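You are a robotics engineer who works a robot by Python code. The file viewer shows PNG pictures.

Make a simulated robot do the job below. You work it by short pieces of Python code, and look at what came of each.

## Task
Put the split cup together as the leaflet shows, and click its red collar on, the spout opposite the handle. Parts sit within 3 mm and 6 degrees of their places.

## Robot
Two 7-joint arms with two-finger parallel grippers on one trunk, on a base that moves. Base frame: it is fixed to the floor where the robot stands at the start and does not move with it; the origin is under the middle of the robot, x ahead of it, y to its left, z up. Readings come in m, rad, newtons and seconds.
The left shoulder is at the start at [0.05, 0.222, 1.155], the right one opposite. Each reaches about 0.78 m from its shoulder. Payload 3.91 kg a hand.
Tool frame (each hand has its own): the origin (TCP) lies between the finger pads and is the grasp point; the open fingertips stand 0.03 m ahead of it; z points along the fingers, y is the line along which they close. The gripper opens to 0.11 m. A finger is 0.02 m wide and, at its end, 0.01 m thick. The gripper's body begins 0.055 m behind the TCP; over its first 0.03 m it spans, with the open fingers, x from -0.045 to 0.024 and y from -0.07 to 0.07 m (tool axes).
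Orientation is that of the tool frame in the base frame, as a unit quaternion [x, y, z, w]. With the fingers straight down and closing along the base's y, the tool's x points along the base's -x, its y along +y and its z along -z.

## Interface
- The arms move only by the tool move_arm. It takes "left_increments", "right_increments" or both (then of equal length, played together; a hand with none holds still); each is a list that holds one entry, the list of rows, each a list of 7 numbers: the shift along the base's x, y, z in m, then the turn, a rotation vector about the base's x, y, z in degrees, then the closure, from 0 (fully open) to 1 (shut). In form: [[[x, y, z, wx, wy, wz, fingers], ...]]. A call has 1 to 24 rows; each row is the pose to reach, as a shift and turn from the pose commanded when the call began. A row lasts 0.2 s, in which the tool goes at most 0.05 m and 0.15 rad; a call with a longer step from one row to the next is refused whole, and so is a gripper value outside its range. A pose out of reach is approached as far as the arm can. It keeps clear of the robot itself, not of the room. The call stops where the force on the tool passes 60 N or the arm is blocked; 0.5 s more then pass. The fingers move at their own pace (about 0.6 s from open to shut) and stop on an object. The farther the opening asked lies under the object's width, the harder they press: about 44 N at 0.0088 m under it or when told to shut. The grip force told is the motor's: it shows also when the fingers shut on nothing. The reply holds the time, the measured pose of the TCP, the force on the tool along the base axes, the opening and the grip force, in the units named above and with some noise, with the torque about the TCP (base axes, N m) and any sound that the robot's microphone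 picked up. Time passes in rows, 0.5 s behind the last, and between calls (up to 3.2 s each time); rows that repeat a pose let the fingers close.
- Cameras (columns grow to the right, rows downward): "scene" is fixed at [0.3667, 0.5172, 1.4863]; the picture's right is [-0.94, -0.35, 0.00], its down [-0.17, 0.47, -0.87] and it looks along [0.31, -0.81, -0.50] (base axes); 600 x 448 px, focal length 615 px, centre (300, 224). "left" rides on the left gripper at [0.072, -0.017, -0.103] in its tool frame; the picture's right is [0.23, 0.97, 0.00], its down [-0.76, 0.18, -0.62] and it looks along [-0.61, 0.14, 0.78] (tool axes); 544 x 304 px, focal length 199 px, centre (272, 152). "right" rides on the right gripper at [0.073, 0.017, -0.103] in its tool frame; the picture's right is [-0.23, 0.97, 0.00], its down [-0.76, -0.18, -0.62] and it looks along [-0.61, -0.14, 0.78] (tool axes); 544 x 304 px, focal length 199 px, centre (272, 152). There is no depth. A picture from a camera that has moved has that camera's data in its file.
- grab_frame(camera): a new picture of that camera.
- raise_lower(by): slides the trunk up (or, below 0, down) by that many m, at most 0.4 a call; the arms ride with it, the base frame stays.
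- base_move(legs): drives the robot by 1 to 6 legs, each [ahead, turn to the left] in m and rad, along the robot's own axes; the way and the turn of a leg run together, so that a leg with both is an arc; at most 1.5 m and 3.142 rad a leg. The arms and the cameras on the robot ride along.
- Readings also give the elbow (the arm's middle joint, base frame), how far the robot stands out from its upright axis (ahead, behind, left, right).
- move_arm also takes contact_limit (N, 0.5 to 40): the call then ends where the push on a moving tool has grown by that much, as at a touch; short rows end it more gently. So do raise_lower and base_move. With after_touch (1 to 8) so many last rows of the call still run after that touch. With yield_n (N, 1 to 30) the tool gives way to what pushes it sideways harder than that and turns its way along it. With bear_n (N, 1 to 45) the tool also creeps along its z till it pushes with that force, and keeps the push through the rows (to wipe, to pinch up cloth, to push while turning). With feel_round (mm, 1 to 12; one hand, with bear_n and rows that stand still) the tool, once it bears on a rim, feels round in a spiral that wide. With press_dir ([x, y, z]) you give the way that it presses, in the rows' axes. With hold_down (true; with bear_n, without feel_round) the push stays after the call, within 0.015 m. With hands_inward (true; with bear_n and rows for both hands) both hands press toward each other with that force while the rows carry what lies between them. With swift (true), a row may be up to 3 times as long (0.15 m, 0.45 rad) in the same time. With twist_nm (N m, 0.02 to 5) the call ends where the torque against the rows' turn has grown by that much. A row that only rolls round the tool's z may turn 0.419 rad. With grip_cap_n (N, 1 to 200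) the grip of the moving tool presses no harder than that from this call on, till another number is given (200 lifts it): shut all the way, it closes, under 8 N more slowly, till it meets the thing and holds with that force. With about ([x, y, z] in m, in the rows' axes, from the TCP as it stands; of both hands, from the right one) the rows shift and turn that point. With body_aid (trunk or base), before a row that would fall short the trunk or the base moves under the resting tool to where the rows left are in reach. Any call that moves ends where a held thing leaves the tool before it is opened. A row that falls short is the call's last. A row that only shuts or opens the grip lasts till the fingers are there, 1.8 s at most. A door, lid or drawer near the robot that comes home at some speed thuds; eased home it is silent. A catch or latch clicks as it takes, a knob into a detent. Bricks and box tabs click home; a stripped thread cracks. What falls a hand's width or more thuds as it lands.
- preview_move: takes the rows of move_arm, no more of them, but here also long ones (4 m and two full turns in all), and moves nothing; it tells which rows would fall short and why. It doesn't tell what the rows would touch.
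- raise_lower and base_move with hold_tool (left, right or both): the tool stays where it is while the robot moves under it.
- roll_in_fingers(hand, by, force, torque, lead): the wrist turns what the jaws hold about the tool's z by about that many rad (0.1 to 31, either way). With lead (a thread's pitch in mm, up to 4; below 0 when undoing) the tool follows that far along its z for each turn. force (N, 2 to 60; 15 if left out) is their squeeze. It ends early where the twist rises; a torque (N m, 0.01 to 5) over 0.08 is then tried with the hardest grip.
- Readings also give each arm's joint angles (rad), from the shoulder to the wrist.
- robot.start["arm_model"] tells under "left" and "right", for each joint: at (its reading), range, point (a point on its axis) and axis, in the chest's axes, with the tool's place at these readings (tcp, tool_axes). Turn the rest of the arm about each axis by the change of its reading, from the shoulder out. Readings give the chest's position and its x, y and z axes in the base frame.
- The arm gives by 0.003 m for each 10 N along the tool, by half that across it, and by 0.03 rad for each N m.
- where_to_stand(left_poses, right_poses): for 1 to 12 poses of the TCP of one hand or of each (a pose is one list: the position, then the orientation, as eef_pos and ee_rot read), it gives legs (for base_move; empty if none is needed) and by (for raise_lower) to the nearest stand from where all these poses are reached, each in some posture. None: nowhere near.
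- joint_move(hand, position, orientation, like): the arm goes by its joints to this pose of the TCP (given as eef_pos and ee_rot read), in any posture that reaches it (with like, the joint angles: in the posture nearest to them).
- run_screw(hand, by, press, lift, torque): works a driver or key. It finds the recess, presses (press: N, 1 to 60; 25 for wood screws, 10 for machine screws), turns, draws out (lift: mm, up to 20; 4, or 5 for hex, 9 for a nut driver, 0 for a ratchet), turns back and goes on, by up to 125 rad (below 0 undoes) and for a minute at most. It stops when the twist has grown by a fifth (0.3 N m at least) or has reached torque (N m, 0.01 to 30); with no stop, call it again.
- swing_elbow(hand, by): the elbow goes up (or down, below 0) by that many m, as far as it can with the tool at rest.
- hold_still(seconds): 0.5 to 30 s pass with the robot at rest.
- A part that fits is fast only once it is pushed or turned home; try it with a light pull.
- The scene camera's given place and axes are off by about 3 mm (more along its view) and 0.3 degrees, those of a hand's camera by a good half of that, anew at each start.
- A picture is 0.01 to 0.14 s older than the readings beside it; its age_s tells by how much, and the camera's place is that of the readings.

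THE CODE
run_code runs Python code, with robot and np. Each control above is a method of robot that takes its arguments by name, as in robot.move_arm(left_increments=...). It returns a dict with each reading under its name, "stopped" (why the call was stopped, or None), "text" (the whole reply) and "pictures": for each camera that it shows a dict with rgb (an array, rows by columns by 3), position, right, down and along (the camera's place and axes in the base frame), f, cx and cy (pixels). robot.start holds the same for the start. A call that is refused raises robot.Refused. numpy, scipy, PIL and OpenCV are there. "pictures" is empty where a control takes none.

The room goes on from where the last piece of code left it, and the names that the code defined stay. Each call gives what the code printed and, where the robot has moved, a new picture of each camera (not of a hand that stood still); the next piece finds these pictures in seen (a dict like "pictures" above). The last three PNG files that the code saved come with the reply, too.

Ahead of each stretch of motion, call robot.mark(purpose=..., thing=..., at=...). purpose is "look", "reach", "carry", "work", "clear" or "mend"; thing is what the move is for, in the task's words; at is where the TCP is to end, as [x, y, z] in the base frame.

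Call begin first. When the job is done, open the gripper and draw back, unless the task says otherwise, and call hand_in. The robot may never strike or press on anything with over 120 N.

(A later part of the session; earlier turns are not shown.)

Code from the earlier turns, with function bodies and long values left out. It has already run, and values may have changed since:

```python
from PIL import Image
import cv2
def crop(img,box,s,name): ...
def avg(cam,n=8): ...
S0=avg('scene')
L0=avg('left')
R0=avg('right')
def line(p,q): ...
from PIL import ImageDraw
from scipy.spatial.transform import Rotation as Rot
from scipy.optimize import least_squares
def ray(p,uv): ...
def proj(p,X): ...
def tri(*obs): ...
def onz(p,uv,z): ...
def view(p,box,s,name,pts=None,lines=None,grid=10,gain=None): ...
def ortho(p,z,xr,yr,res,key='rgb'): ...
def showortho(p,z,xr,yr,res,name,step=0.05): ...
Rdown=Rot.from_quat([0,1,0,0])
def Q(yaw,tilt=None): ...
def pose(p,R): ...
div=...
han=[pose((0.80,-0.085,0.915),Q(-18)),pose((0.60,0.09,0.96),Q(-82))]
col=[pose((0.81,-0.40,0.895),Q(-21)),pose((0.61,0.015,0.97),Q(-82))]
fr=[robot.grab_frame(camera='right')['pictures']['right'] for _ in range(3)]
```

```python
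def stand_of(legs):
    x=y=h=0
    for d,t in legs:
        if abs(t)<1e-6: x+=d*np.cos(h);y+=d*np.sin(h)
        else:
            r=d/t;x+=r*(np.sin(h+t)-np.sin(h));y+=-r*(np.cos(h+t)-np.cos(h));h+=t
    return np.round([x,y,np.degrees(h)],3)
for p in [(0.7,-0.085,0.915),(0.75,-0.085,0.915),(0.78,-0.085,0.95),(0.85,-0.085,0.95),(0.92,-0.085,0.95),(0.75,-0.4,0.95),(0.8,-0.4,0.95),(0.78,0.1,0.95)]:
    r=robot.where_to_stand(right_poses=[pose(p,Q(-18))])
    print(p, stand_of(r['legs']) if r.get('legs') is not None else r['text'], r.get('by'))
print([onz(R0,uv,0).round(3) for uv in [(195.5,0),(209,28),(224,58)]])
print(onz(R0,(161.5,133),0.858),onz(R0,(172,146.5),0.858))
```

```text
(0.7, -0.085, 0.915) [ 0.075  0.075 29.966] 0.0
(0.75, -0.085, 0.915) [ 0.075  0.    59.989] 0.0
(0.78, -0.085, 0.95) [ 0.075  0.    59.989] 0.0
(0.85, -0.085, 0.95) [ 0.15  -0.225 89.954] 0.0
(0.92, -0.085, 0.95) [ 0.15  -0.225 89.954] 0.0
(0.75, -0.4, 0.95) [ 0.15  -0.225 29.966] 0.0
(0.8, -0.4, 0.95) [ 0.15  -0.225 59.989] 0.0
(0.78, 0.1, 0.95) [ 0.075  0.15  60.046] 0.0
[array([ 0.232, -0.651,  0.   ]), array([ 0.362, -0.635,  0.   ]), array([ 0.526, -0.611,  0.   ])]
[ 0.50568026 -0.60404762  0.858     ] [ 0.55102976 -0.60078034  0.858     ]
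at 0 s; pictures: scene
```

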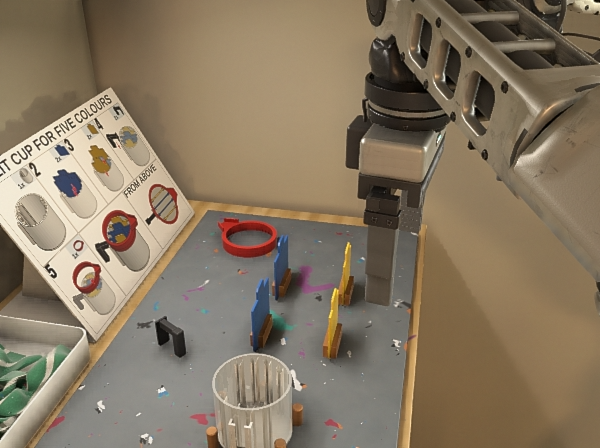

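```python
AM=robot.start['arm_model']
def fk(side,q,full=False):
    m=AM[side];R=np.eye(3);t=np.zeros(3);pts=[]
    for i in range(7):
        a=np.array(m['axis'][i]);a/=np.linalg.norm(a);p=np.array(m['point'][i])
        pts.append(R@p+t)
        Ri=Rot.from_rotvec(a*(q[i]-m['at'][i])).as_matrix()
        t=R@(p-Ri@p)+t;R=R@Ri
    P=R@np.array(m['tcp'])+t;A=R@np.array(m['tool_axes']).T
    return (P,A,pts) if full else (P,A)
def ik(side,p,R,stand,h=1.1555,q0=None):
    m=AM[side];lo,hi=np.array(m['range']).T
    Rb=Rot.from_euler('z',stand[2],degrees=True)
    pc=Rb.inv().apply(np.array(p)-[stand[0],stand[1],h]);Rc=(Rb.inv()*R).as_matrix()
    q0=np.array(m['at']) if q0 is None else q0
    def f(q):
        P,A=fk(side,q)
        return np.r_[(P-pc)*10,Rot.from_matrix(A@Rc.T).as_rotvec(),0.01*(q-q0)]
    s=least_squares(f,np.clip(q0,lo+.011,hi-.011),bounds=(lo+.01,hi-.01))
    P,A,pts=fk(side,s.x,True)
    return s.x,np.linalg.norm(s.fun[:6]),Rb.apply(pts[3])+[stand[0],stand[1],h]
np.set_printoptions(precision=4,suppress=True,linewidth=160)
seq=[((0.688,-0.16,1.1),-20),((0.688,-0.16,0.97),-82),((0.62,0.015,1.09),-82),((0.62,0.015,0.97),-82),((0.706,-0.295,0.97),-82),((0.577,-0.18,0.97),-82),((0.597,-0.31,0.97),-82),((0.80,-0.085,0.915),-18),((0.60,0.09,0.96),-82),((0.81,-0.40,0.895),-21)]
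for st in [(0.112,-0.09,45),(0.12,-0.15,45)]:
    print(st);q=None
    for p,y in seq:
        q,e,el=ik('right',p,Q(y),st,q0=q);print(p,y,q.round(2),round(e,4),el.round(2))
```

```text
(0.112, -0.09, 45)
(0.688, -0.16, 1.1) -20 [-0.01  2.05  0.04  1.73 -1.1   1.53 -1.84] 0.0002 [ 0.51 -0.38  1.29]
(0.688, -0.16, 0.97) -82 [-0.22  2.04 -0.15  1.84 -1.18  1.11 -0.73] 0.0002 [ 0.53 -0.37  1.28]
(0.62, 0.015, 1.09) -82 [-0.47  2.53  0.37  1.74 -0.75  1.21 -0.5 ] 0.0001 [ 0.51 -0.24  1.37]
(0.62, 0.015, 0.97) -82 [-0.7   2.55  0.3   1.83 -0.89  0.88 -0.41] 0.0001 [ 0.54 -0.2   1.33]
(0.706, -0.295, 0.97) -82 [-0.01  2.25 -0.75  1.73 -0.81  0.89 -1.32] 0.0003 [ 0.49 -0.37  1.33]
(0.577, -0.18, 0.97) -82 [-0.12  2.56 -0.53  2.31 -0.85  0.58 -0.82] 0.0002 [ 0.46 -0.3   1.39]
(0.597, -0.31, 0.97) -82 [ 0.19  2.48 -1.04  2.17 -0.86  0.67 -1.29] 0.0002 [ 0.42 -0.37  1.38]
(0.8, -0.085, 0.915) -18 [ 1.26  1.08 -1.24  1.14 -1.72  1.55 -2.  ] 0.0004 [ 0.59 -0.28  1.11]
(0.6, 0.09, 0.96) -82 [ 1.29  0.77 -1.21  1.67 -1.75  1.76 -0.08] 0.0002 [ 0.6  -0.19  1.1 ]
(0.81, -0.4, 0.895) -21 [ 1.1   1.57 -1.4   0.91 -1.38  1.33 -2.67] 0.0005 [ 0.53 -0.41  1.15]
(0.12, -0.15, 45)
(0.688, -0.16, 1.1) -20 [-0.28  2.14  0.29  1.71 -1.04  1.47 -1.73] 0.0001 [ 0.53 -0.4   1.31]
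(0.688, -0.16, 0.97) -82 [-0.48  2.21  0.07  1.82 -1.07  1.01 -0.65] 0.0002 [ 0.55 -0.37  1.3 ]
(0.62, 0.015, 1.09) -82 [-0.69  2.56  0.66  1.59 -0.85  1.31 -0.35] 0.0002 [ 0.55 -0.26  1.34]
(0.62, 0.015, 0.97) -82 [-0.91  2.56  0.59  1.68 -1.    1.03 -0.27] 0.0001 [ 0.57 -0.23  1.3 ]
(0.706, -0.295, 0.97) -82 [-0.08  2.22 -0.54  1.8  -0.93  0.92 -1.08] 0.0003 [ 0.51 -0.42  1.33]
(0.577, -0.18, 0.97) -82 [-0.26  2.56 -0.26  2.28 -0.9   0.62 -0.57] 0.0002 [ 0.49 -0.33  1.39]
(0.597, -0.31, 0.97) -82 [ 0.09  2.48 -0.82  2.26 -0.92  0.65 -1.02] 0.0002 [ 0.44 -0.41  1.38]
(0.8, -0.085, 0.915) -18 [ 1.28  0.92 -1.23  1.07 -1.77  1.58 -1.93] 0.0005 [ 0.61 -0.3   1.11]
(0.6, 0.09, 0.96) -82 [ 1.3   0.56 -1.18  1.46 -1.83  1.79 -0.1 ] 0.0002 [ 0.59 -0.19  1.09]
(0.81, -0.4, 0.895) -21 [ 1.11  1.57 -1.37  1.11 -1.45  1.34 -2.46] 0.0004 [ 0.54 -0.47  1.15]
at 0 s; pictures: none, as the robot has not moved
```

```python
ZT=0.858
# views: dict(name, pic(nominal), cam)
VIEWS=[dict(n='S0',p=S0,cam='scene'),dict(n='L0',p=L0,cam='left'),dict(n='R0',p=R0,cam='right')]
CAL={'scene':np.zeros(6),'left':np.zeros(6),'right':np.zeros(6)}
def adj(p,d):
    A=np.stack([p['right'],p['down'],p['along']],1)
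    U,_,Vt=np.linalg.svd(A);A=U@Vt
    A2=A@Rot.from_rotvec(d[3:]).as_matrix()
    q=dict(p);q['position']=np.array(p['position'])+A@d[:3];q['right'],q['down'],q['along']=A2.T
    return q
def cam(v): return adj(v['p'],CAL[v['cam']]+v.get('d',np.zeros(6)))
def blob(p,xy,rad=0.016,z=None,res=0.0005,it=4):
    z=ZT if z is None else z
    c=np.array(xy,float)
    for k in range(it):
        R_=rad*1.35
        im=ortho(p,z,(c[0]-R_,c[0]+R_),(c[1]-R_,c[1]+R_),res,'rgbf')
        xs=c[0]-R_+res*np.arange(im.shape[0]);ys=c[1]-R_+res*np.arange(im.shape[1])
        Y,X=np.meshgrid(ys,xs);rr=np.hypot(X-c[0],Y-c[1])
        ring=(rr>rad)&(rr<R_)
        A=np.stack([np.ones_like(X),X-c[0],Y-c[1]],-1)
        w=np.ones(ring.sum())
        for j in range(3):
            co=np.linalg.lstsq(A[ring]*w[:,None],im[ring]*w[:,None],rcond=None)[0]
            e=np.linalg.norm(im[ring]-A[ring]@co,axis=1);w=1/(1+(e/4)**2)
        D=np.linalg.norm(im-A@co,axis=-1)
        if k==0 and D[rr<rad].max()<10: return None
        W=np.clip(D-max(4,0.2*D[rr<rad].max()),0,None)*(rr<rad)
        if W.sum()==0: return None
        c=np.array([(W*X).sum(),(W*Y).sum()])/W.sum()
    bg=co[0]
    return c,np.percentile(e,90),D[rr<rad].max(),bg
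FEAT={'red':((0.524,-0.028),0.022),'w1':((0.484,-0.213),0.016),'bw':((0.597,-0.424),0.022),'red2':((0.665,-0.5),0.02),'bw2':((0.693,-0.457),0.02),
'pur':((0.611,-0.143),0.014),'bw3':((0.768,-0.003),0.02),'w3':((0.828,0.05),0.018),'w4':((0.74,0.076),0.018),'w5':((0.772,0.044),0.012),'w6':((0.47,0.086),0.016),
'o1':((0.48,-0.002),0.016),'o2':((0.66,0.165),0.035),'bw4':((0.655,0.266),0.024),'o3':((0.788,-0.31),0.018),'pur2':((0.593,-0.25),0.012),'w7':((0.535,-0.245),0.02),'w8':((0.57,-0.132),0.01),'w9':((0.556,-0.097),0.009),
'b5':((0.492,0.18),0.014),'w10':((0.717,0.2),0.012),'r5':((0.754,0.255),0.014),'w11':((0.647,-0.158),0.016),'g1':((0.797,-0.183),0.015),'b6':((0.879,-0.166),0.018),'o4':((0.867,-0.355),0.013),'w12':((0.903,-0.377),0.012),'p3':((0.846,-0.204),0.012),'d1':((0.632,-0.284),0.014),'d2':((0.74,-0.146),0.008),'w13':((0.751,-0.249),0.009)}
def detect(v,names=None,tol=0.012,verbose=False):
    p=cam(v);v['obs']={}
    for n,(xy,rad) in FEAT.items():
        if names and n not in names: continue
        X=np.array([*xy,ZT])
        if (X-p['position'])@p['along']<0.03: continue
        uvs=proj(p,X+np.array([[1,1,0],[1,-1,0],[-1,1,0],[-1,-1,0]])*rad)
        h,w=p['rgb'].shape[:2]
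        if uvs.min()<1 or uvs[:,0].max()>w-1 or uvs[:,1].max()>h-1: continue
        b=blob(p,xy,rad)
        if b is None: continue
        c,e,mx,bg=b
        ok=np.linalg.norm(c-xy)<tol and e<max(8,0.12*mx) and bg.min()>85 and np.ptp(bg)<22 and mx>18
        if verbose: print(v['n'],n,(c-xy)*1000,round(e,1),round(mx),bg.round(),ok)
        if ok: v['obs'][n]=proj(p,[*c,ZT])
    print(v['n'],list(v['obs']))
for v in VIEWS: detect(v)
def bundle(verbose=True):
    global ZT
    names=[n for n in FEAT if sum(n in v.get('obs',{}) for v in VIEWS)>=2]
    cams=['scene','left','right'];nv=len(VIEWS)
    def unpack(x): return {c:x[6*i:6*i+6] for i,c in enumerate(cams)},x[18],x[19:19+6*nv].reshape(-1,6),x[19+6*nv:].reshape(-1,2)
    def f(x,rep=False):
        C,z,D,F=unpack(x);r=[];out={}
        for v,d in zip(VIEWS,D):
            p=adj(v['p'],C[v['cam']]+d)
            idx=[i for i,n in enumerate(names) if n in v['obs']]
            if not idx: continue
            X=np.c_[F[idx],np.full(len(idx),z)]
            e=proj(p,X)-np.array([v['obs'][names[i]] for i in idx])
            sig=np.hypot(0.2,0.0003*p['f']/((X-p['position'])@p['along']))
            out[v['n']]={names[i]:e[k].round(2) for k,i in enumerate(idx)}
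            e=e/sig[:,None]; e=e/(1+(e**2).sum(1,keepdims=True)/6)**.25
            r.append(e.ravel())
        if rep: return out
        r.append(C['scene']/np.array([.003,.003,.005,.005,.005,.005]))
        for c in ('left','right'): r.append(C[c]/np.array([.0015,.0015,.0025,.003,.003,.003]))
        r.append((D/np.array([.0004]*3+[.0015]*3)).ravel())
        if ZPRIOR: r.append([(z-ZPRIOR[0])/ZPRIOR[1]])
        return np.concatenate(r)
    x0=np.r_[np.concatenate([CAL[c] for c in cams]),ZT,np.concatenate([v.get('d',np.zeros(6)) for v in VIEWS]),np.array([FEAT[n][0] for n in names]).ravel()]
    s=least_squares(f,x0,x_scale=0.001)
    C,z,D,F=unpack(s.x);CAL.update(C);ZT=z
    for v,d in zip(VIEWS,D): v['d']=d
    for n,xy in zip(names,F): FEAT[n]=(tuple(xy),FEAT[n][1])
    cov=np.linalg.inv(s.jac.T@s.jac);sd=np.sqrt(np.diag(cov))
    print('z',z,sd[18],'cost',s.cost)
    for i,c in enumerate(cams): print(c,C[c]*1000,'+-',(sd[6*i:6*i+6]*1000).round(1))
    for n,o in f(s.x,True).items():
        e=np.array(list(o.values()));print(n,len(e),'rms',np.sqrt((e**2).mean()).round(2),{k:v for k,v in o.items() if np.abs(v).max()>0.7} if verbose else '')
ZPRIOR=None
bundle()
for v in VIEWS: detect(v,tol=0.005)
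bundle()
```

```text
S0 ['red', 'red2', 'bw2', 'pur', 'bw3', 'w3', 'w5', 'o3', 'w7', 'w8', 'w9', 'g1', 'b6', 'w12', 'p3', 'd1', 'd2']
L0 ['bw', 'bw2', 'bw3', 'w4', 'w5', 'w6', 'o1', 'o2', 'bw4', 'w9', 'b5', 'w10', 'r5', 'd1']
R0 ['bw', 'red2', 'bw2', 'w6', 'o1', 'bw4', 'b5', 'w10', 'r5']
z 0.864224560651178 0.00301807408727501 cost 6.611489901360742
scene [ 1.9457 -0.074   2.2455  2.4322 -0.122  -1.309 ] +- [2.5 2.3 3.7 2.4 2.7 3.1]
left [ 0.3956  1.2859  0.7048 -2.1024  1.1935  0.3398] +- [1.3 1.3 1.7 2.5 2.2 2.1]
right [-0.4493 -0.7637  0.148   0.3728 -1.3052 -0.0342] +- [1.4 1.3 1.8 2.4 2.2 2. ]
S0 6 rms 0.13 {}
L0 12 rms 0.1 {}
R0 9 rms 0.09 {}
S0 ['red', 'red2', 'bw2', 'pur', 'bw3', 'w3', 'w5', 'w7', 'w8', 'w9', 'g1', 'w12', 'd1', 'd2']
L0 ['bw', 'bw2', 'bw3', 'w4', 'w5', 'w6', 'o1', 'bw4', 'w9', 'b5', 'w10', 'r5', 'd1']
R0 ['bw', 'red2', 'bw2', 'w6', 'o1', 'bw4', 'b5', 'w10', 'r5']
z 0.864226515081379 0.003018065148266962 cost 6.588393142709338
scene [ 1.9312 -0.0673  2.2407  2.4356 -0.0941 -1.2958] +- [2.5 2.3 3.7 2.4 2.7 3.1]
left [ 0.3928  1.2795  0.6986 -2.1056  1.1995  0.34  ] +- [1.3 1.3 1.7 2.5 2.2 2.1]
right [-0.4469 -0.7598  0.1443  0.3775 -1.304  -0.0464] +- [1.4 1.3 1.8 2.4 2.2 2. ]
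S0 6 rms 0.13 {}
L0 12 rms 0.11 {}
R0 9 rms 0.09 {}
at 0 s; pictures: none, as the robot has not moved
```

```python
S,L,Rr=[cam(v) for v in VIEWS]
from scipy.ndimage import map_coordinates, gaussian_filter1d
def samp(p,uv,ch=None):
    im=p['rgbf'] if ch is None else (p['rgbf']@np.array(ch,float))[...,None]
    return np.stack([map_coordinates(im[...,c],[uv[...,1]-.5,uv[...,0]-.5],order=3,mode='nearest') for c in range(im.shape[-1])],-1)
def circ(c,r,a): return np.stack([c[0]+r*np.cos(a),c[1]+r*np.sin(a),np.full_like(a,c[2])],-1)
def ridge_pts(p,x,a,w=2.5):
    uv=proj(p,circ(x[:3],x[3],a));t=proj(p,circ(x[:3],x[3],a+1e-3))-uv;t/=np.linalg.norm(t,axis=1,keepdims=True);n=np.c_[-t[:,1],t[:,0]]
    s=np.arange(-w-2,w+2.01,0.1)
    g=samp(p,uv[:,None]+s[None,:,None]*n[:,None],[.33,.33,.33])[...,0]
    d2=-gaussian_filter1d(g,7,axis=1,order=2);d2[:,np.abs(s)>w]=-1e9
    k=d2.argmax(1);st=d2.max(1)*100
    return uv+n*s[k][:,None],n,st
def fit_rim(ps,x,w=2.5):
    for it in range(3):
        O=[(p,a,*ridge_pts(p,x,a,w if it==0 else 1.5)) for p,a in ps]
        f=lambda x:np.concatenate([(((proj(p,circ(x[:3],x[3],a))-q)*n).sum(1))[st>4] for p,a,q,n,st in O])
        s=least_squares(f,x,loss='cauchy',f_scale=0.3,x_scale=1e-3);x=s.x
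    print('rim',x,np.median(np.abs(s.fun)),len(s.fun));return x
c0=tri((S,(252,381.5)),(L,(233,125)))[0];print(c0)
aa=np.linspace(0,2*np.pi,90,endpoint=False)
rim=fit_rim([(S,aa),(L,aa)],np.r_[c0,0.046])
ring=circ(rim[:3],rim[3],np.linspace(0,6.29,80));base=circ([*rim[:2],ZT],rim[3]+.001,np.linspace(0,6.29,80))
view(S,(195,340,315,448),8,'a.png',lines=[ring,base])
print('yellow1',[tri((L,a),(Rr,b))[0] for a,b in [((30+451/5,40+224/5),(250+462/6,80+403/6)),((30+482/5,40+247/5),(250+530/6,80+417/6)),((30+569/5,40+252/5),(250+617/6,80+393/6)),((30+636/5,40+240/5),(250+657/6,80+344/6))]])
print('yellow2',[tri((L,a),(Rr,b))[0] for a,b in [((30+88/5,40+193/5),(250+124/6,80+502/6)),((30+108/5,40+216/5),(250+178/6,80+520/6)),((30+203/5,40+221/5),(250+255/6,80+496/6)),((30+283/5,40+211/5),(250+296/6,80+452/6))]])
print('blue2',[tri((L,a),(S,b)) for a,b in [((30+222/5,40+440/5),(287,235.3)),((30+267/5,40+467/5),(282.3,235.3)),((30+338/5,40+470/5),(278.8,244.5)),((30+418/5,40+458/5),(275,261.7))]])
print('collar',tri((L,(30+238/5,40+512/5)),(S,(249.5,234.5))))
view(S,(140,305,200,365),16,'b.png',grid=5)
showortho(S,rim[2],(rim[0]-.07,rim[0]+.07),(rim[1]-.07,rim[1]+.09),0.00015,'c.png',0.01)
```

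```text
[0.6154 0.014  0.9461]
rim [0.6148 0.0152 0.9503 0.0466] 0.10565105701777416 180
yellow1 [array([ 0.576 , -0.2075,  0.9447]), array([ 0.5743, -0.1875,  0.9608]), array([ 0.5707, -0.1576,  0.9591]), array([ 0.5667, -0.1394,  0.9434])]
yellow2 [array([ 0.5943, -0.3374,  0.9454]), array([ 0.5918, -0.3162,  0.9633]), array([ 0.5884, -0.2865,  0.9603]), array([ 0.5857, -0.2692,  0.9441])]
blue2 [(array([ 0.7082, -0.3336,  0.941 ]), [array([-0.1 ,  0.12]), array([0.09, 0.17])]), (array([ 0.7037, -0.302 ,  0.9592]), [array([-0.2 ,  0.27]), array([0.19, 0.36])]), (array([ 0.6973, -0.2712,  0.9602]), [array([-0.19,  0.27]), array([0.2 , 0.37])]), (array([ 0.6952, -0.2475,  0.9433]), [array([ 0.16, -0.25]), array([-0.2 , -0.34])])]
collar (array([ 0.8146, -0.4057,  0.8787]), [array([-0.47,  0.57]), array([0.41, 0.88])])
at 0 s; pictures: a.png, b.png, c.png
```

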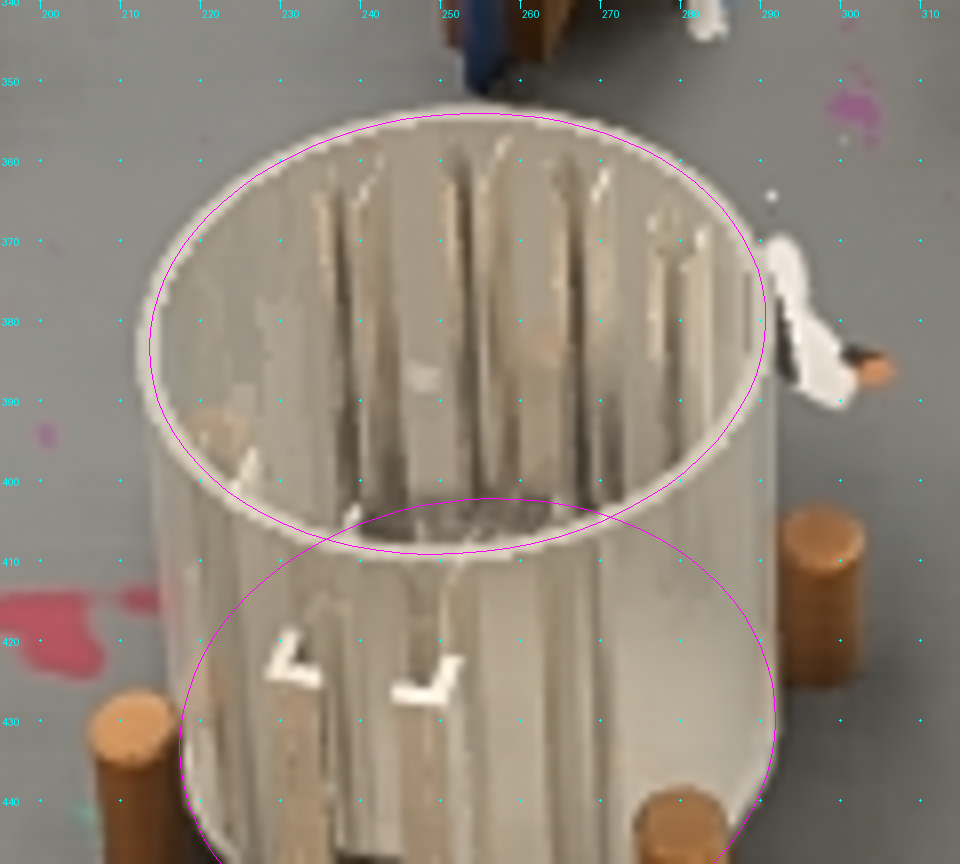

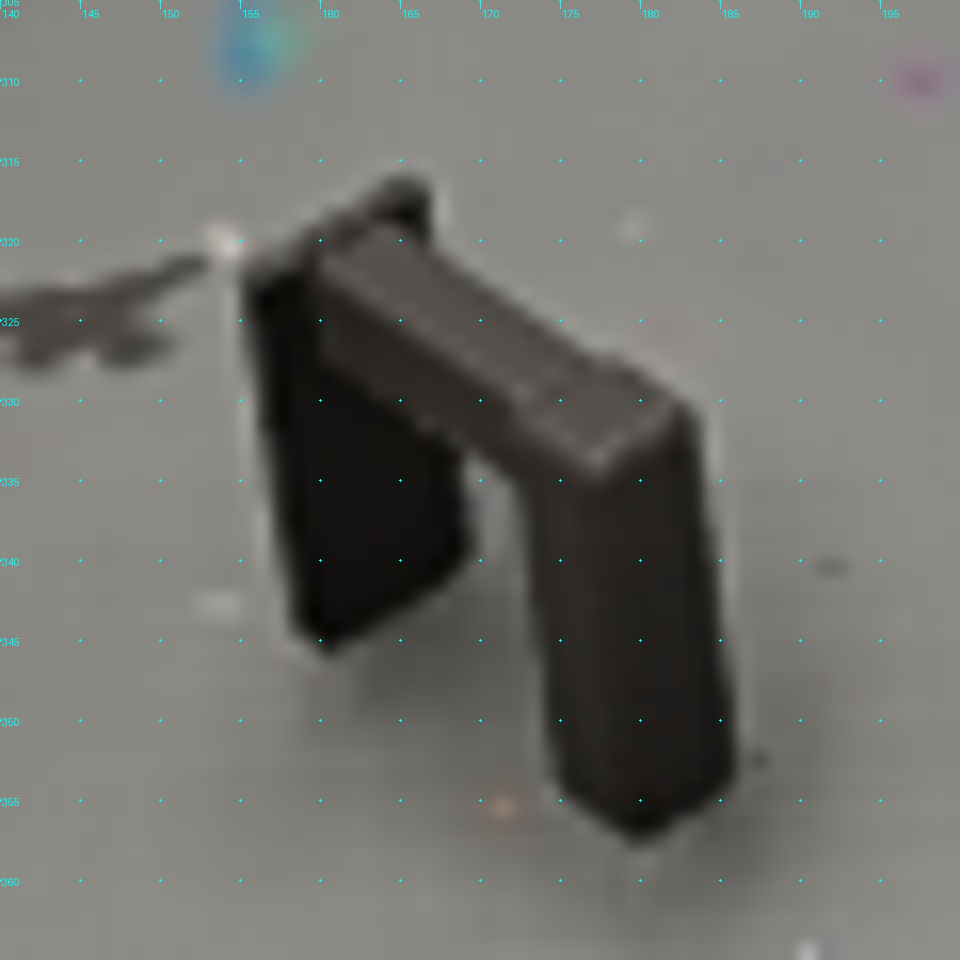

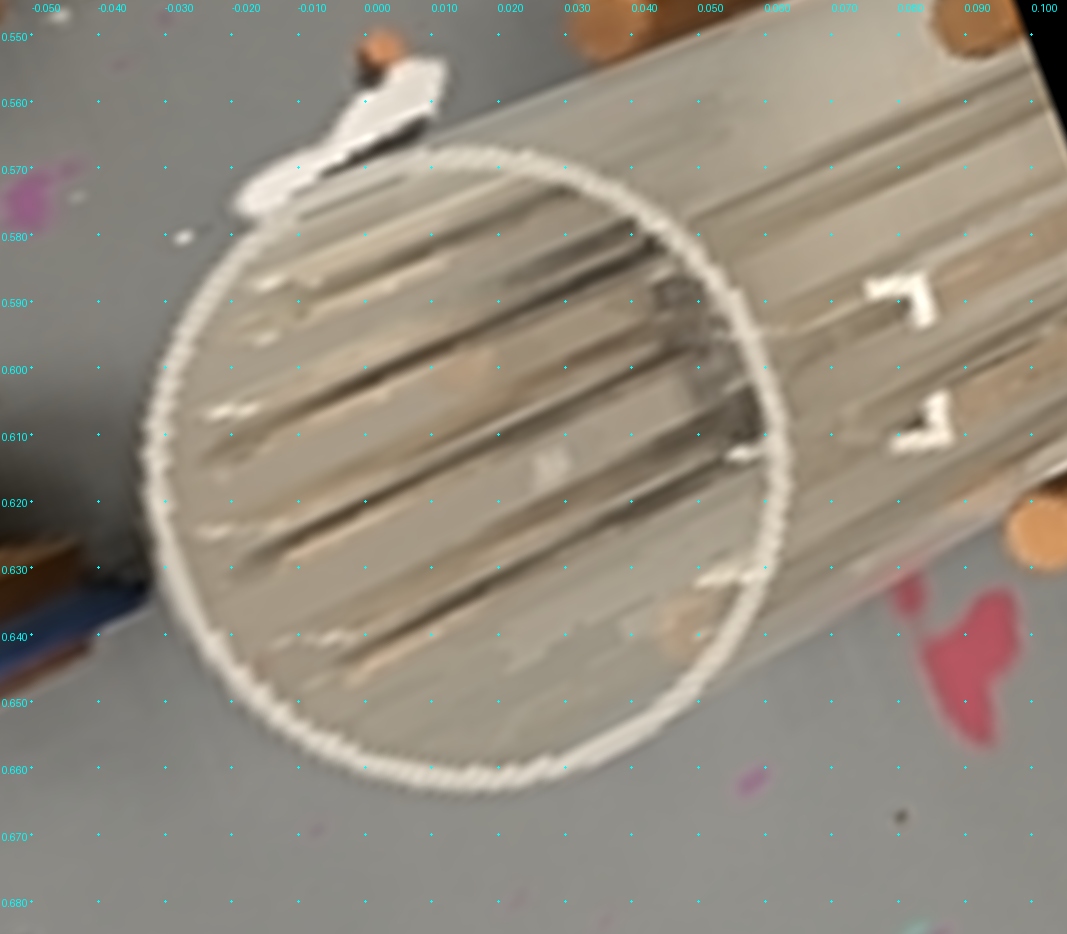

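```python
robot.mark(purpose='reach',thing='first blue divider',at=[0.573,-0.012,1.186])
r=robot.base_move(legs=[[0,-0.6],[0.133,0],[0,1.385]])
print(r['text']);last=r
```

```text
t: 6.3
left_eef_pos: [0.3909, 0.278, 1.2215]
left_ee_rot: [-0.374, 0.928, 0.001, 0.001]
left_wrist_force: [0.2, -0.8, 0.2]
left_torque: [0.0, -0.01, 0.0]
left_gripper_width: 0.1096
left_gripper_force: 0.2
left_joint angles: [2.286, 0.269, -1.806, 1.251, -0.909, 1.765, -2.176]
left_elbow: [0.115, 0.3207, 1.3413]
right_eef_pos: [0.5733, -0.0235, 1.1856]
right_ee_rot: [-0.373, 0.928, 0.001, -0.001]
right_wrist_force: [0.5, -0.5, -0.1]
right_torque: [0.01, 0.06, 0.01]
right_gripper_width: 0.1101
right_gripper_force: 0.0
right_joint angles: [-0.325, 2.281, 0.698, 1.812, -0.855, 1.635, -2.513]
right_elbow: [0.508, -0.3043, 1.3432]
trunk travel left (down, up): [-0.397, 0.085]
robot x, y, heading: [0.1107, -0.0756, 0.77]
stands out: [0.494, 0.293, 0.351, 0.514]
chest position: [0.1098, -0.0756, 1.1556]
chest axes: [[0.7224, 0.6915, 0.0001], [-0.6915, 0.7224, 0.0004], [0.0002, -0.0003, 1.0]]
at 6 s; pictures: scene, right, left
```

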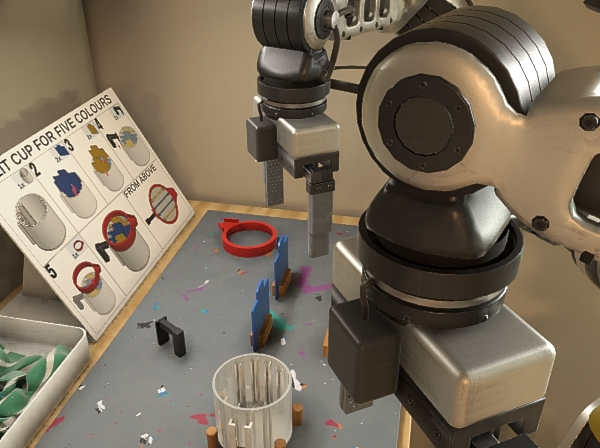

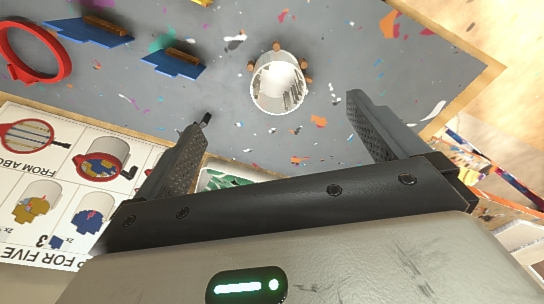

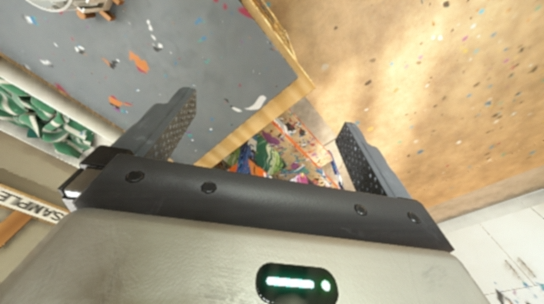

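```python
def addview(n,c,k=6,tol=0.008):
    v=dict(n=n,p=avg(c,k),cam=c,r={a:b for a,b in last.items() if a!='pictures'});detect(v,tol=tol);VIEWS.append(v);return v
def V(n): return cam([v for v in VIEWS if v['n']==n][0])
addview('R1','right');addview('L1','left');S1=avg('scene')
bundle()
R1=V('R1');S=V('S0');L=V('L0')
rim=fit_rim([(S,aa),(L,aa),(R1,aa)],rim)
ring=circ(rim[:3],rim[3],np.linspace(0,6.29,80))
view(R1,(235,35,325,125),11,'a.png',gain=(100,255))
view(R1,(0,0,230,140),6,'b.png')
Image.fromarray(R1['rgb'][95:275,0:170][::-1,::-1]).resize((1020,1080),Image.BICUBIC).save('c.png')
```

```text
R1 ['bw3', 'w3', 'w4', 'w5', 'w6', 'o2', 'o3', 'w9', 'b5', 'w10', 'r5', 'g1', 'b6', 'w12', 'p3', 'd2']
L1 ['bw3', 'w3', 'w4', 'w5', 'o2', 'b5', 'w10']
z 0.865541538933199 0.002549730619528343 cost 15.84025832748656
scene [1.819  1.0613 3.2662 3.6633 0.762  2.3255] +- [2.1 2.  2.5 2.1 2.6 2.5]
left [ 0.6999  1.5916  0.5936 -2.6558  2.4531  1.3145] +- [1.  1.2 1.5 2.1 1.9 1.9]
right [-0.2988 -0.5528  0.3694  1.0161 -0.2679  0.6618] +- [1.3 1.2 1.6 2.  1.9 1.7]
S0 10 rms 0.18 {}
L0 13 rms 0.12 {}
R0 9 rms 0.1 {}
R1 13 rms 0.08 {}
L1 7 rms 0.16 {}
rim [0.6147 0.0156 0.9513 0.0466] 0.10493710171946757 270
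at 6 s; pictures: a.png, b.png, c.png
```

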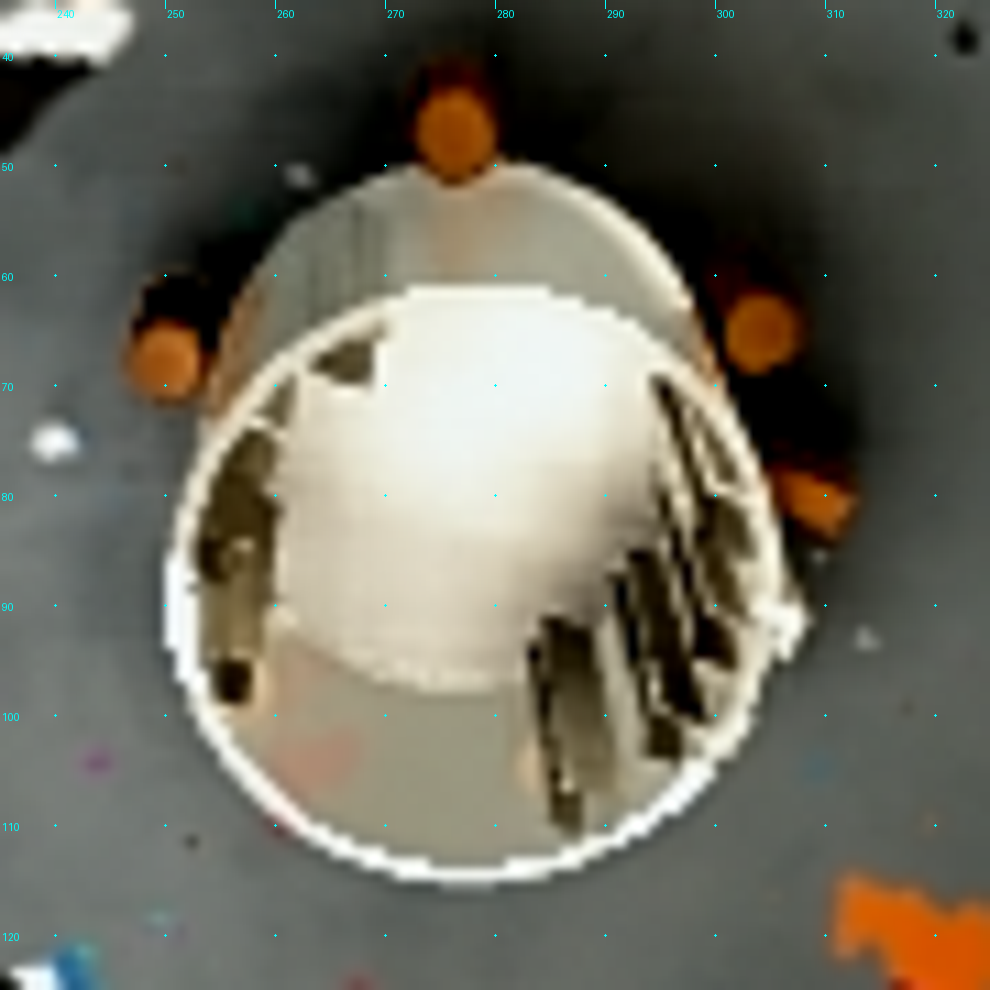

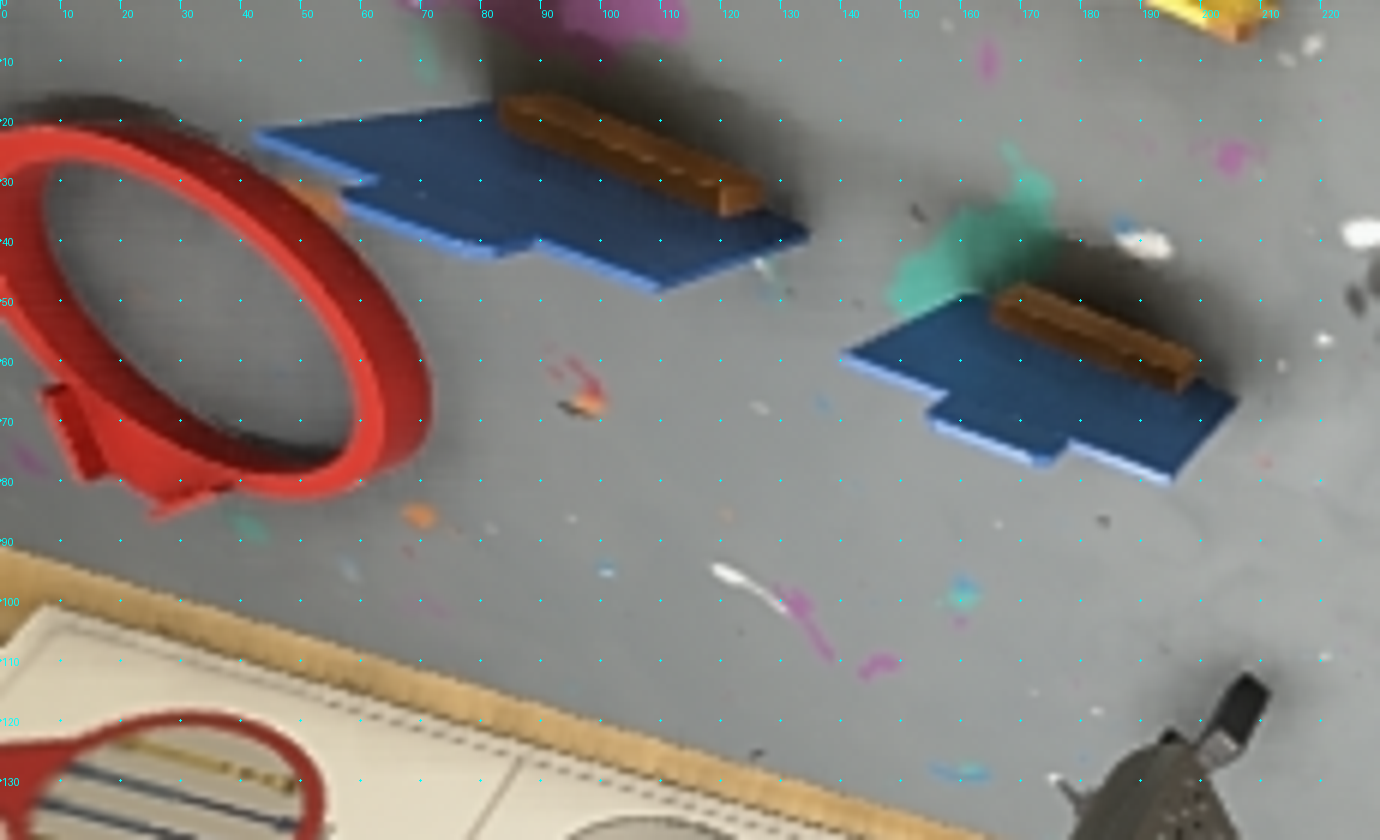

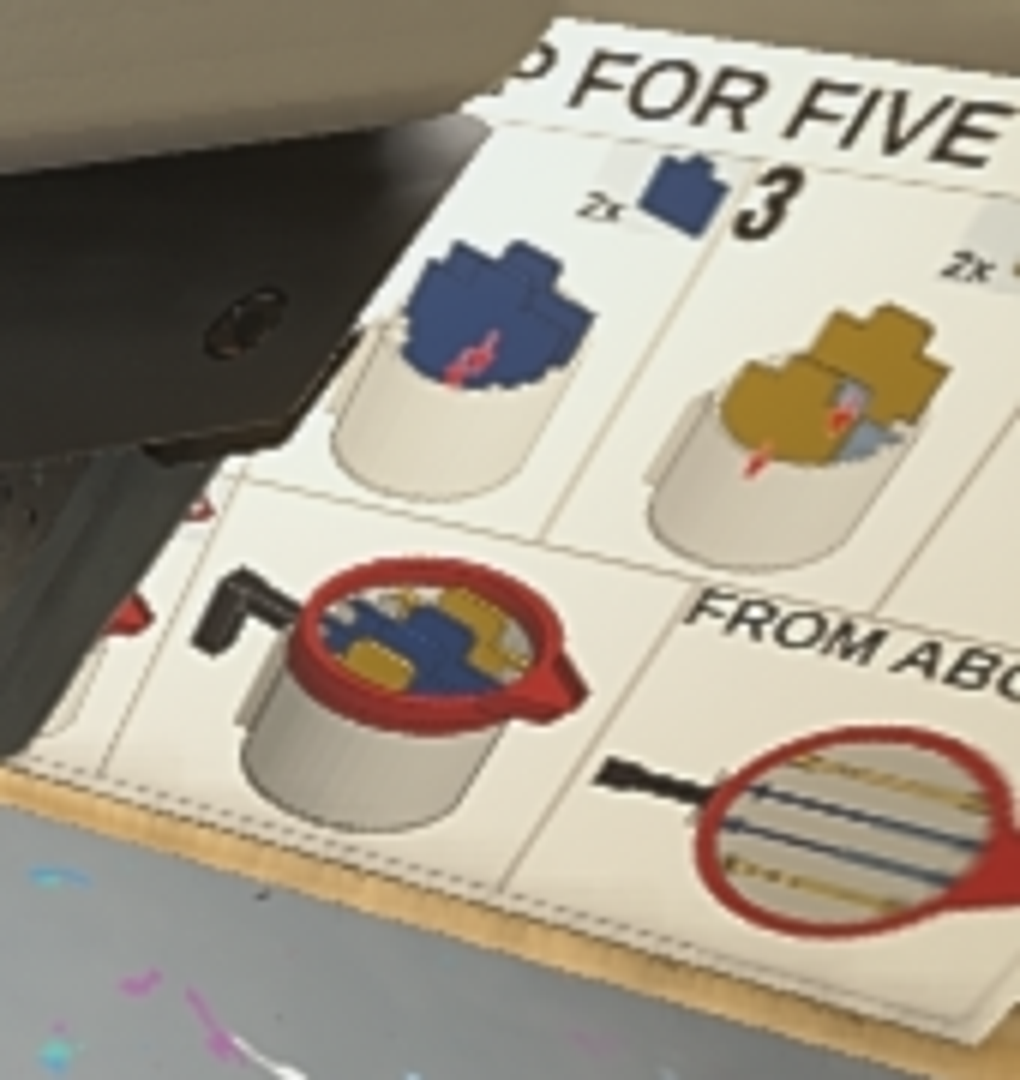

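```python
from scipy.spatial import ConvexHull
CORN=np.array([[i,j,k] for i in (0,1) for j in (0,1) for k in (0,1)],float)
EDG=[(a,b) for a in range(8) for b in range(a+1,8) if np.abs(CORN[a]-CORN[b]).sum()==1]
def box(lo,hi): return np.array(lo)+CORN*(np.array(hi)-np.array(lo))
def place(bs,c,yaw,tilt=(0,0)):
    R=Rot.from_euler('z',yaw,degrees=True)*Rot.from_rotvec(np.radians([*tilt,0]))
    return np.array([R.apply(b)+c for b in bs])
def inside(hulls,uv,m=0):
    o=np.zeros(len(uv),bool)
    for h in hulls: o|=((uv@h.equations[:,:2].T+h.equations[:,2])<m).all(1)
    return o
def sil(p,B,occ=None,step=1.5):
    uv=[proj(p,b) for b in B];H=[ConvexHull(u) for u in uv];out=[]
    HO=[ConvexHull(proj(p,b)) for b in occ] if occ is not None else []
    h,w=p['rgb'].shape[:2]
    for i,u in enumerate(uv):
        for a,b in EDG:
            l=np.linalg.norm(u[b]-u[a])
            if l<2.0: continue
            ts=np.linspace(min(.5,1.2/l),1-min(.5,1.2/l),max(1,int((l-1.5)/step)))
            q=proj(p,B[i][a]+ts[:,None]*(B[i][b]-B[i][a]));t=(u[b]-u[a])/l;n=np.array([-t[1],t[0]])
            for sg in (1,-1):
                ok=~inside(H,q+sg*n*0.02)&~inside(H,q+sg*n*1.5)&~inside(HO,q,1.5)&(q.min(1)>3)&(q[:,0]<w-3)&(q[:,1]<h-3)
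                for k in np.where(ok)[0]: out.append((i,a,b,ts[k],*q[k],*(sg*n)))
    return np.array(out)
def edges(p,E,ch,w,thr):
    s=np.arange(-w-1.5,w+1.51,0.1)
    rgb=samp(p,E[:,None,4:6]+s[None,:,None]*E[:,None,6:8])
    d=gaussian_filter1d(rgb,5,axis=1,order=1)*10
    g=-(d@np.array(ch,float));g[:,np.abs(s)>w]=-1e9
    k=g.argmax(1);st=g.max(1)
    # refine with the full colour gradient near the chroma edge
    m=np.linalg.norm(d,axis=-1);m[np.abs(s[None]-s[k][:,None])>0.5]=-1;k2=m.argmax(1)
    sk=np.where(np.abs(s[k2]-s[k])<0.45,(s[k2]+s[k])/2,s[k])
    return E[:,4:6]+sk[:,None]*E[:,6:8],(st>thr)&(np.abs(s[k])<w-0.15)
def fitmodel(model,x0,sig,views,ch,ws=(3,2,1.5),thr=6,verbose=True):
    x=np.array(x0,float);sig=np.array(sig,float)
    for w in ws:
        O=[]
        for j,(p,occ) in enumerate(views):
            E=sil(p,model(x,j),occ(x) if callable(occ) else occ)
            if not len(E): continue
            q,ok=edges(p,E,ch,w,thr);O.append((j,p,E[ok],q[ok]))
        def f(x,rep=False):
            r=[]
            for j,p,E,q in O:
                B=model(x,j);i,a,b=E[:,:3].astype(int).T
                X=B[i,a]+E[:,3:4]*(B[i,b]-B[i,a]);e=((proj(p,X)-q)*E[:,6:8]).sum(1)
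                r.append(e if rep else np.sign(e)*np.sqrt(np.log1p((e/0.4)**2)))
            return r if rep else np.concatenate(r+[(x-x0)/sig])
        s=least_squares(f,x,x_scale=sig);x=s.x
    if verbose: print(' fit',x,'+-',np.sqrt(np.diag(np.linalg.inv(s.jac.T@s.jac))),[(len(e),np.median(np.abs(e)).round(2),np.median(e).round(2)) for e in f(x,True) if len(e)])
    return x
def wires(B): return [b[[a,c]] for b in B for a,c in EDG]
def divB(w,h=0.08,tw=0.03,th=0.016,t=0.003): return [box((-t/2,-w/2,0),(t/2,w/2,h)),box((-t/2,-tw/2,h-.001),(t/2,tw/2,h+th))]
# x: cx,cy,z0,yaw,tilt,w,h,tw,th,t
mdiv=lambda x,j=0:place(divB(*x[5:10]),x[:3],x[3],(0,x[4]))
rack=lambda x:place([box((-.011,-.031,0),(.011,.031,.022))],x[:3],x[3])
BLUE=(-.7,0,.7);YEL=(.5,.3,-.8)
R0c=V('R0')
DIV={}
for n,c,w,ch,vs in [('b1',(0.683,-0.158),.087,BLUE,[S,R1]),('b2',(0.701,-0.288),.087,BLUE,[S,R1,L]),('y1',(0.572,-0.173),.069,YEL,[S,R0c,L]),('y2',(0.590,-0.303),.069,YEL,[S,R0c,L])]:
    print(n);DIV[n]=fitmodel(mdiv,[*c,ZT,8,0,w,.08,.03,.016,.003],[.005,.005,.0005,3,1.5,.003,.003,.003,.003,.001],[(p,rack) for p in vs],ch)
W=sum([wires(mdiv(x)) for x in DIV.values()],[])
view(R1,(30,0,230,100),7,'a.png',lines=W);view(S,(240,225,370,365),8,'b.png',lines=W)
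```

```text
b1
 fit [ 0.6807 -0.1576  0.8657  8.2255  0.0608  0.0854  0.0801  0.0311  0.0177  0.0028] +- [0.0004 0.0003 0.0005 0.1982 0.3404 0.0006 0.0008 0.0009 0.0005 0.0005] [(51, np.float64(0.1), np.float64(-0.01)), (59, np.float64(0.05), np.float64(0.02))]
b2
 fit [ 0.6999 -0.2874  0.8657  8.1357 -0.0891  0.0859  0.0802  0.0318  0.0179  0.0026] +- [0.0003 0.0003 0.0005 0.1798 0.1983 0.0006 0.0007 0.0008 0.0004 0.0003] [(48, np.float64(0.1), np.float64(0.03)), (82, np.float64(0.08), np.float64(-0.02)), (50, np.float64(0.19), np.float64(0.09))]
y1
 fit [ 0.5708 -0.173   0.8655  8.6014  0.4742  0.068   0.0788  0.0305  0.0177  0.0033] +- [0.0004 0.0002 0.0005 0.3817 0.3438 0.0005 0.0007 0.0008 0.0006 0.0004] [(40, np.float64(0.05), np.float64(-0.0)), (39, np.float64(0.22), np.float64(0.05)), (38, np.float64(0.15), np.float64(-0.07))]
y2
 fit [ 0.59   -0.3026  0.8655  8.4406 -0.0399  0.0669  0.0801  0.0308  0.0179  0.0035] +- [0.0004 0.0003 0.0005 0.4074 0.3305 0.0006 0.0007 0.001  0.0006 0.0004] [(38, np.float64(0.12), np.float64(-0.01)), (34, np.float64(0.15), np.float64(0.05)), (44, np.float64(0.13), np.float64(0.01))]
at 6 s; pictures: a.png, b.png
```

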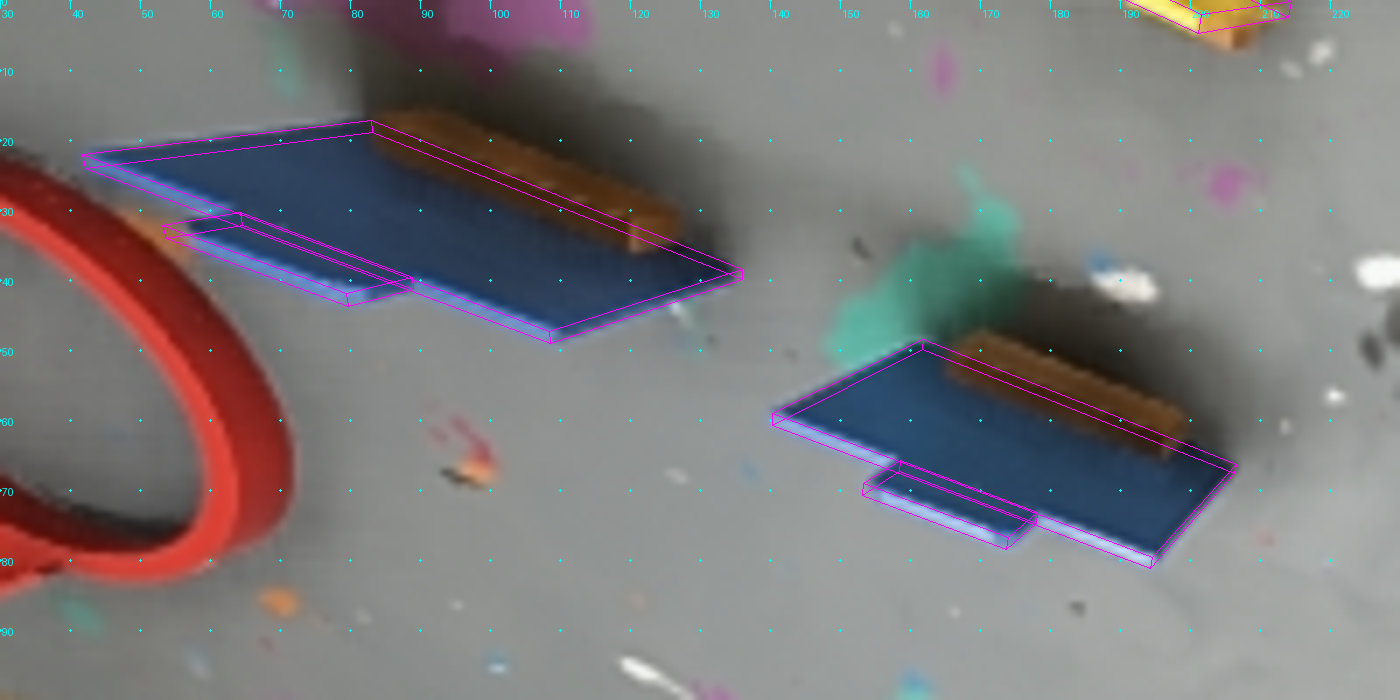

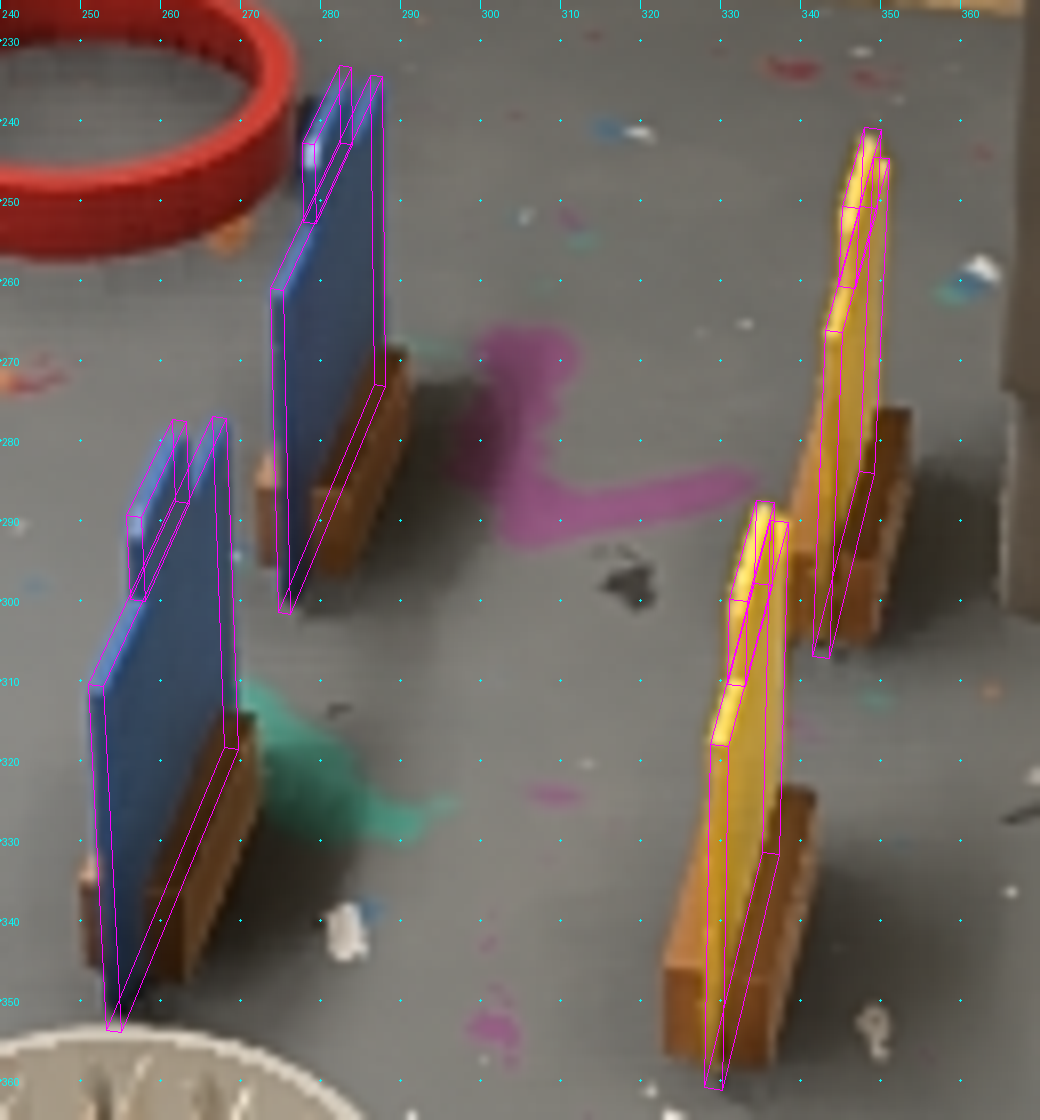

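```python
def toolpose(p):
    # tool pose from the (nominal) hand camera's axes: finer than the rounded quaternion
    A=np.stack([p['right'],p['down'],p['along']],1);U,_,Vt=np.linalg.svd(A);A=U@Vt
    R=A@MOUNT.T;return np.array(p['position'])-R@MPOS,R
st=robot.start;print(st['right_ee_rot'],st['right_eef_pos'],last['right_ee_rot'])
Ms=[];Ps=[]
for rr in (st,last):
    R=Rot.from_quat(rr['right_ee_rot']).as_matrix();p=rr['pictures']['right']
    Ms.append(R.T@np.stack([p['right'],p['down'],p['along']],1));Ps.append(R.T@(p['position']-np.array(rr['right_eef_pos'])))
print(Ms,Ps)
MOUNT=Rot.from_matrix(Ms).mean().as_matrix();MPOS=np.mean(Ps,0)
tp,tR=toolpose(VIEWS[3]['p'])
FB=[box((-.01,s*.055,-.03),(.01,s*.065,.03))@tR.T+tp for s in (1,-1)]
view(R1,(335,80,465,180),9,'a.png',lines=wires(FB))
view(adj(S1,CAL['scene']),(245,140,345,265),9,'b.png',lines=wires(FB))
view(R1,(120,115,220,205),9,'c.png',lines=wires(FB))
```

```text
[-0.001, 1.0, 0.002, -0.001] [0.3701, -0.2816, 1.1855] [-0.373, 0.928, 0.001, -0.001]
Traceback (most recent call last):
  File "code13", line 8, in <module>
    R=Rot.from_quat(rr['right_ee_rot']).as_matrix();p=rr['pictures']['right']
                                                      ~~~~~~~~~~~~~~^^^^^^^^^
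KeyError: 'right'
at 6 s; pictures: none, as the robot has not moved
```

```python
Ms=[];Ps=[]
for rr,p in ((st,R0),(last,VIEWS[3]['p'])):
    R=Rot.from_quat(rr['right_ee_rot']).as_matrix()
    Ms.append(R.T@np.stack([p['right'],p['down'],p['along']],1));Ps.append(R.T@(p['position']-np.array(rr['right_eef_pos'])))
print(Ms,Ps)
MOUNT=Rot.from_matrix(Ms).mean().as_matrix();MPOS=np.mean(Ps,0)
tp,tR=toolpose(VIEWS[3]['p'])
FB=[box((-.01,s*.055,-.03),(.01,s*.065,.03))@tR.T+tp for s in (1,-1)]
view(R1,(335,80,465,180),9,'a.png',lines=wires(FB))
view(adj(S1,CAL['scene']),(245,140,345,265),9,'b.png',lines=wires(FB))
view(R1,(120,115,220,205),9,'c.png',lines=wires(FB))
```

```text
[array([[-0.2268, -0.7606, -0.6083],
       [ 0.9739, -0.1768, -0.1421],
       [ 0.0006, -0.6246,  0.7809]]), array([[-0.2265, -0.7621, -0.6065],
       [ 0.974 , -0.1777, -0.1405],
       [-0.0006, -0.6225,  0.7826]])] [array([ 0.0736,  0.0169, -0.1035]), array([ 0.0719,  0.0181, -0.1032])]
at 6 s; pictures: a.png, b.png, c.png
```

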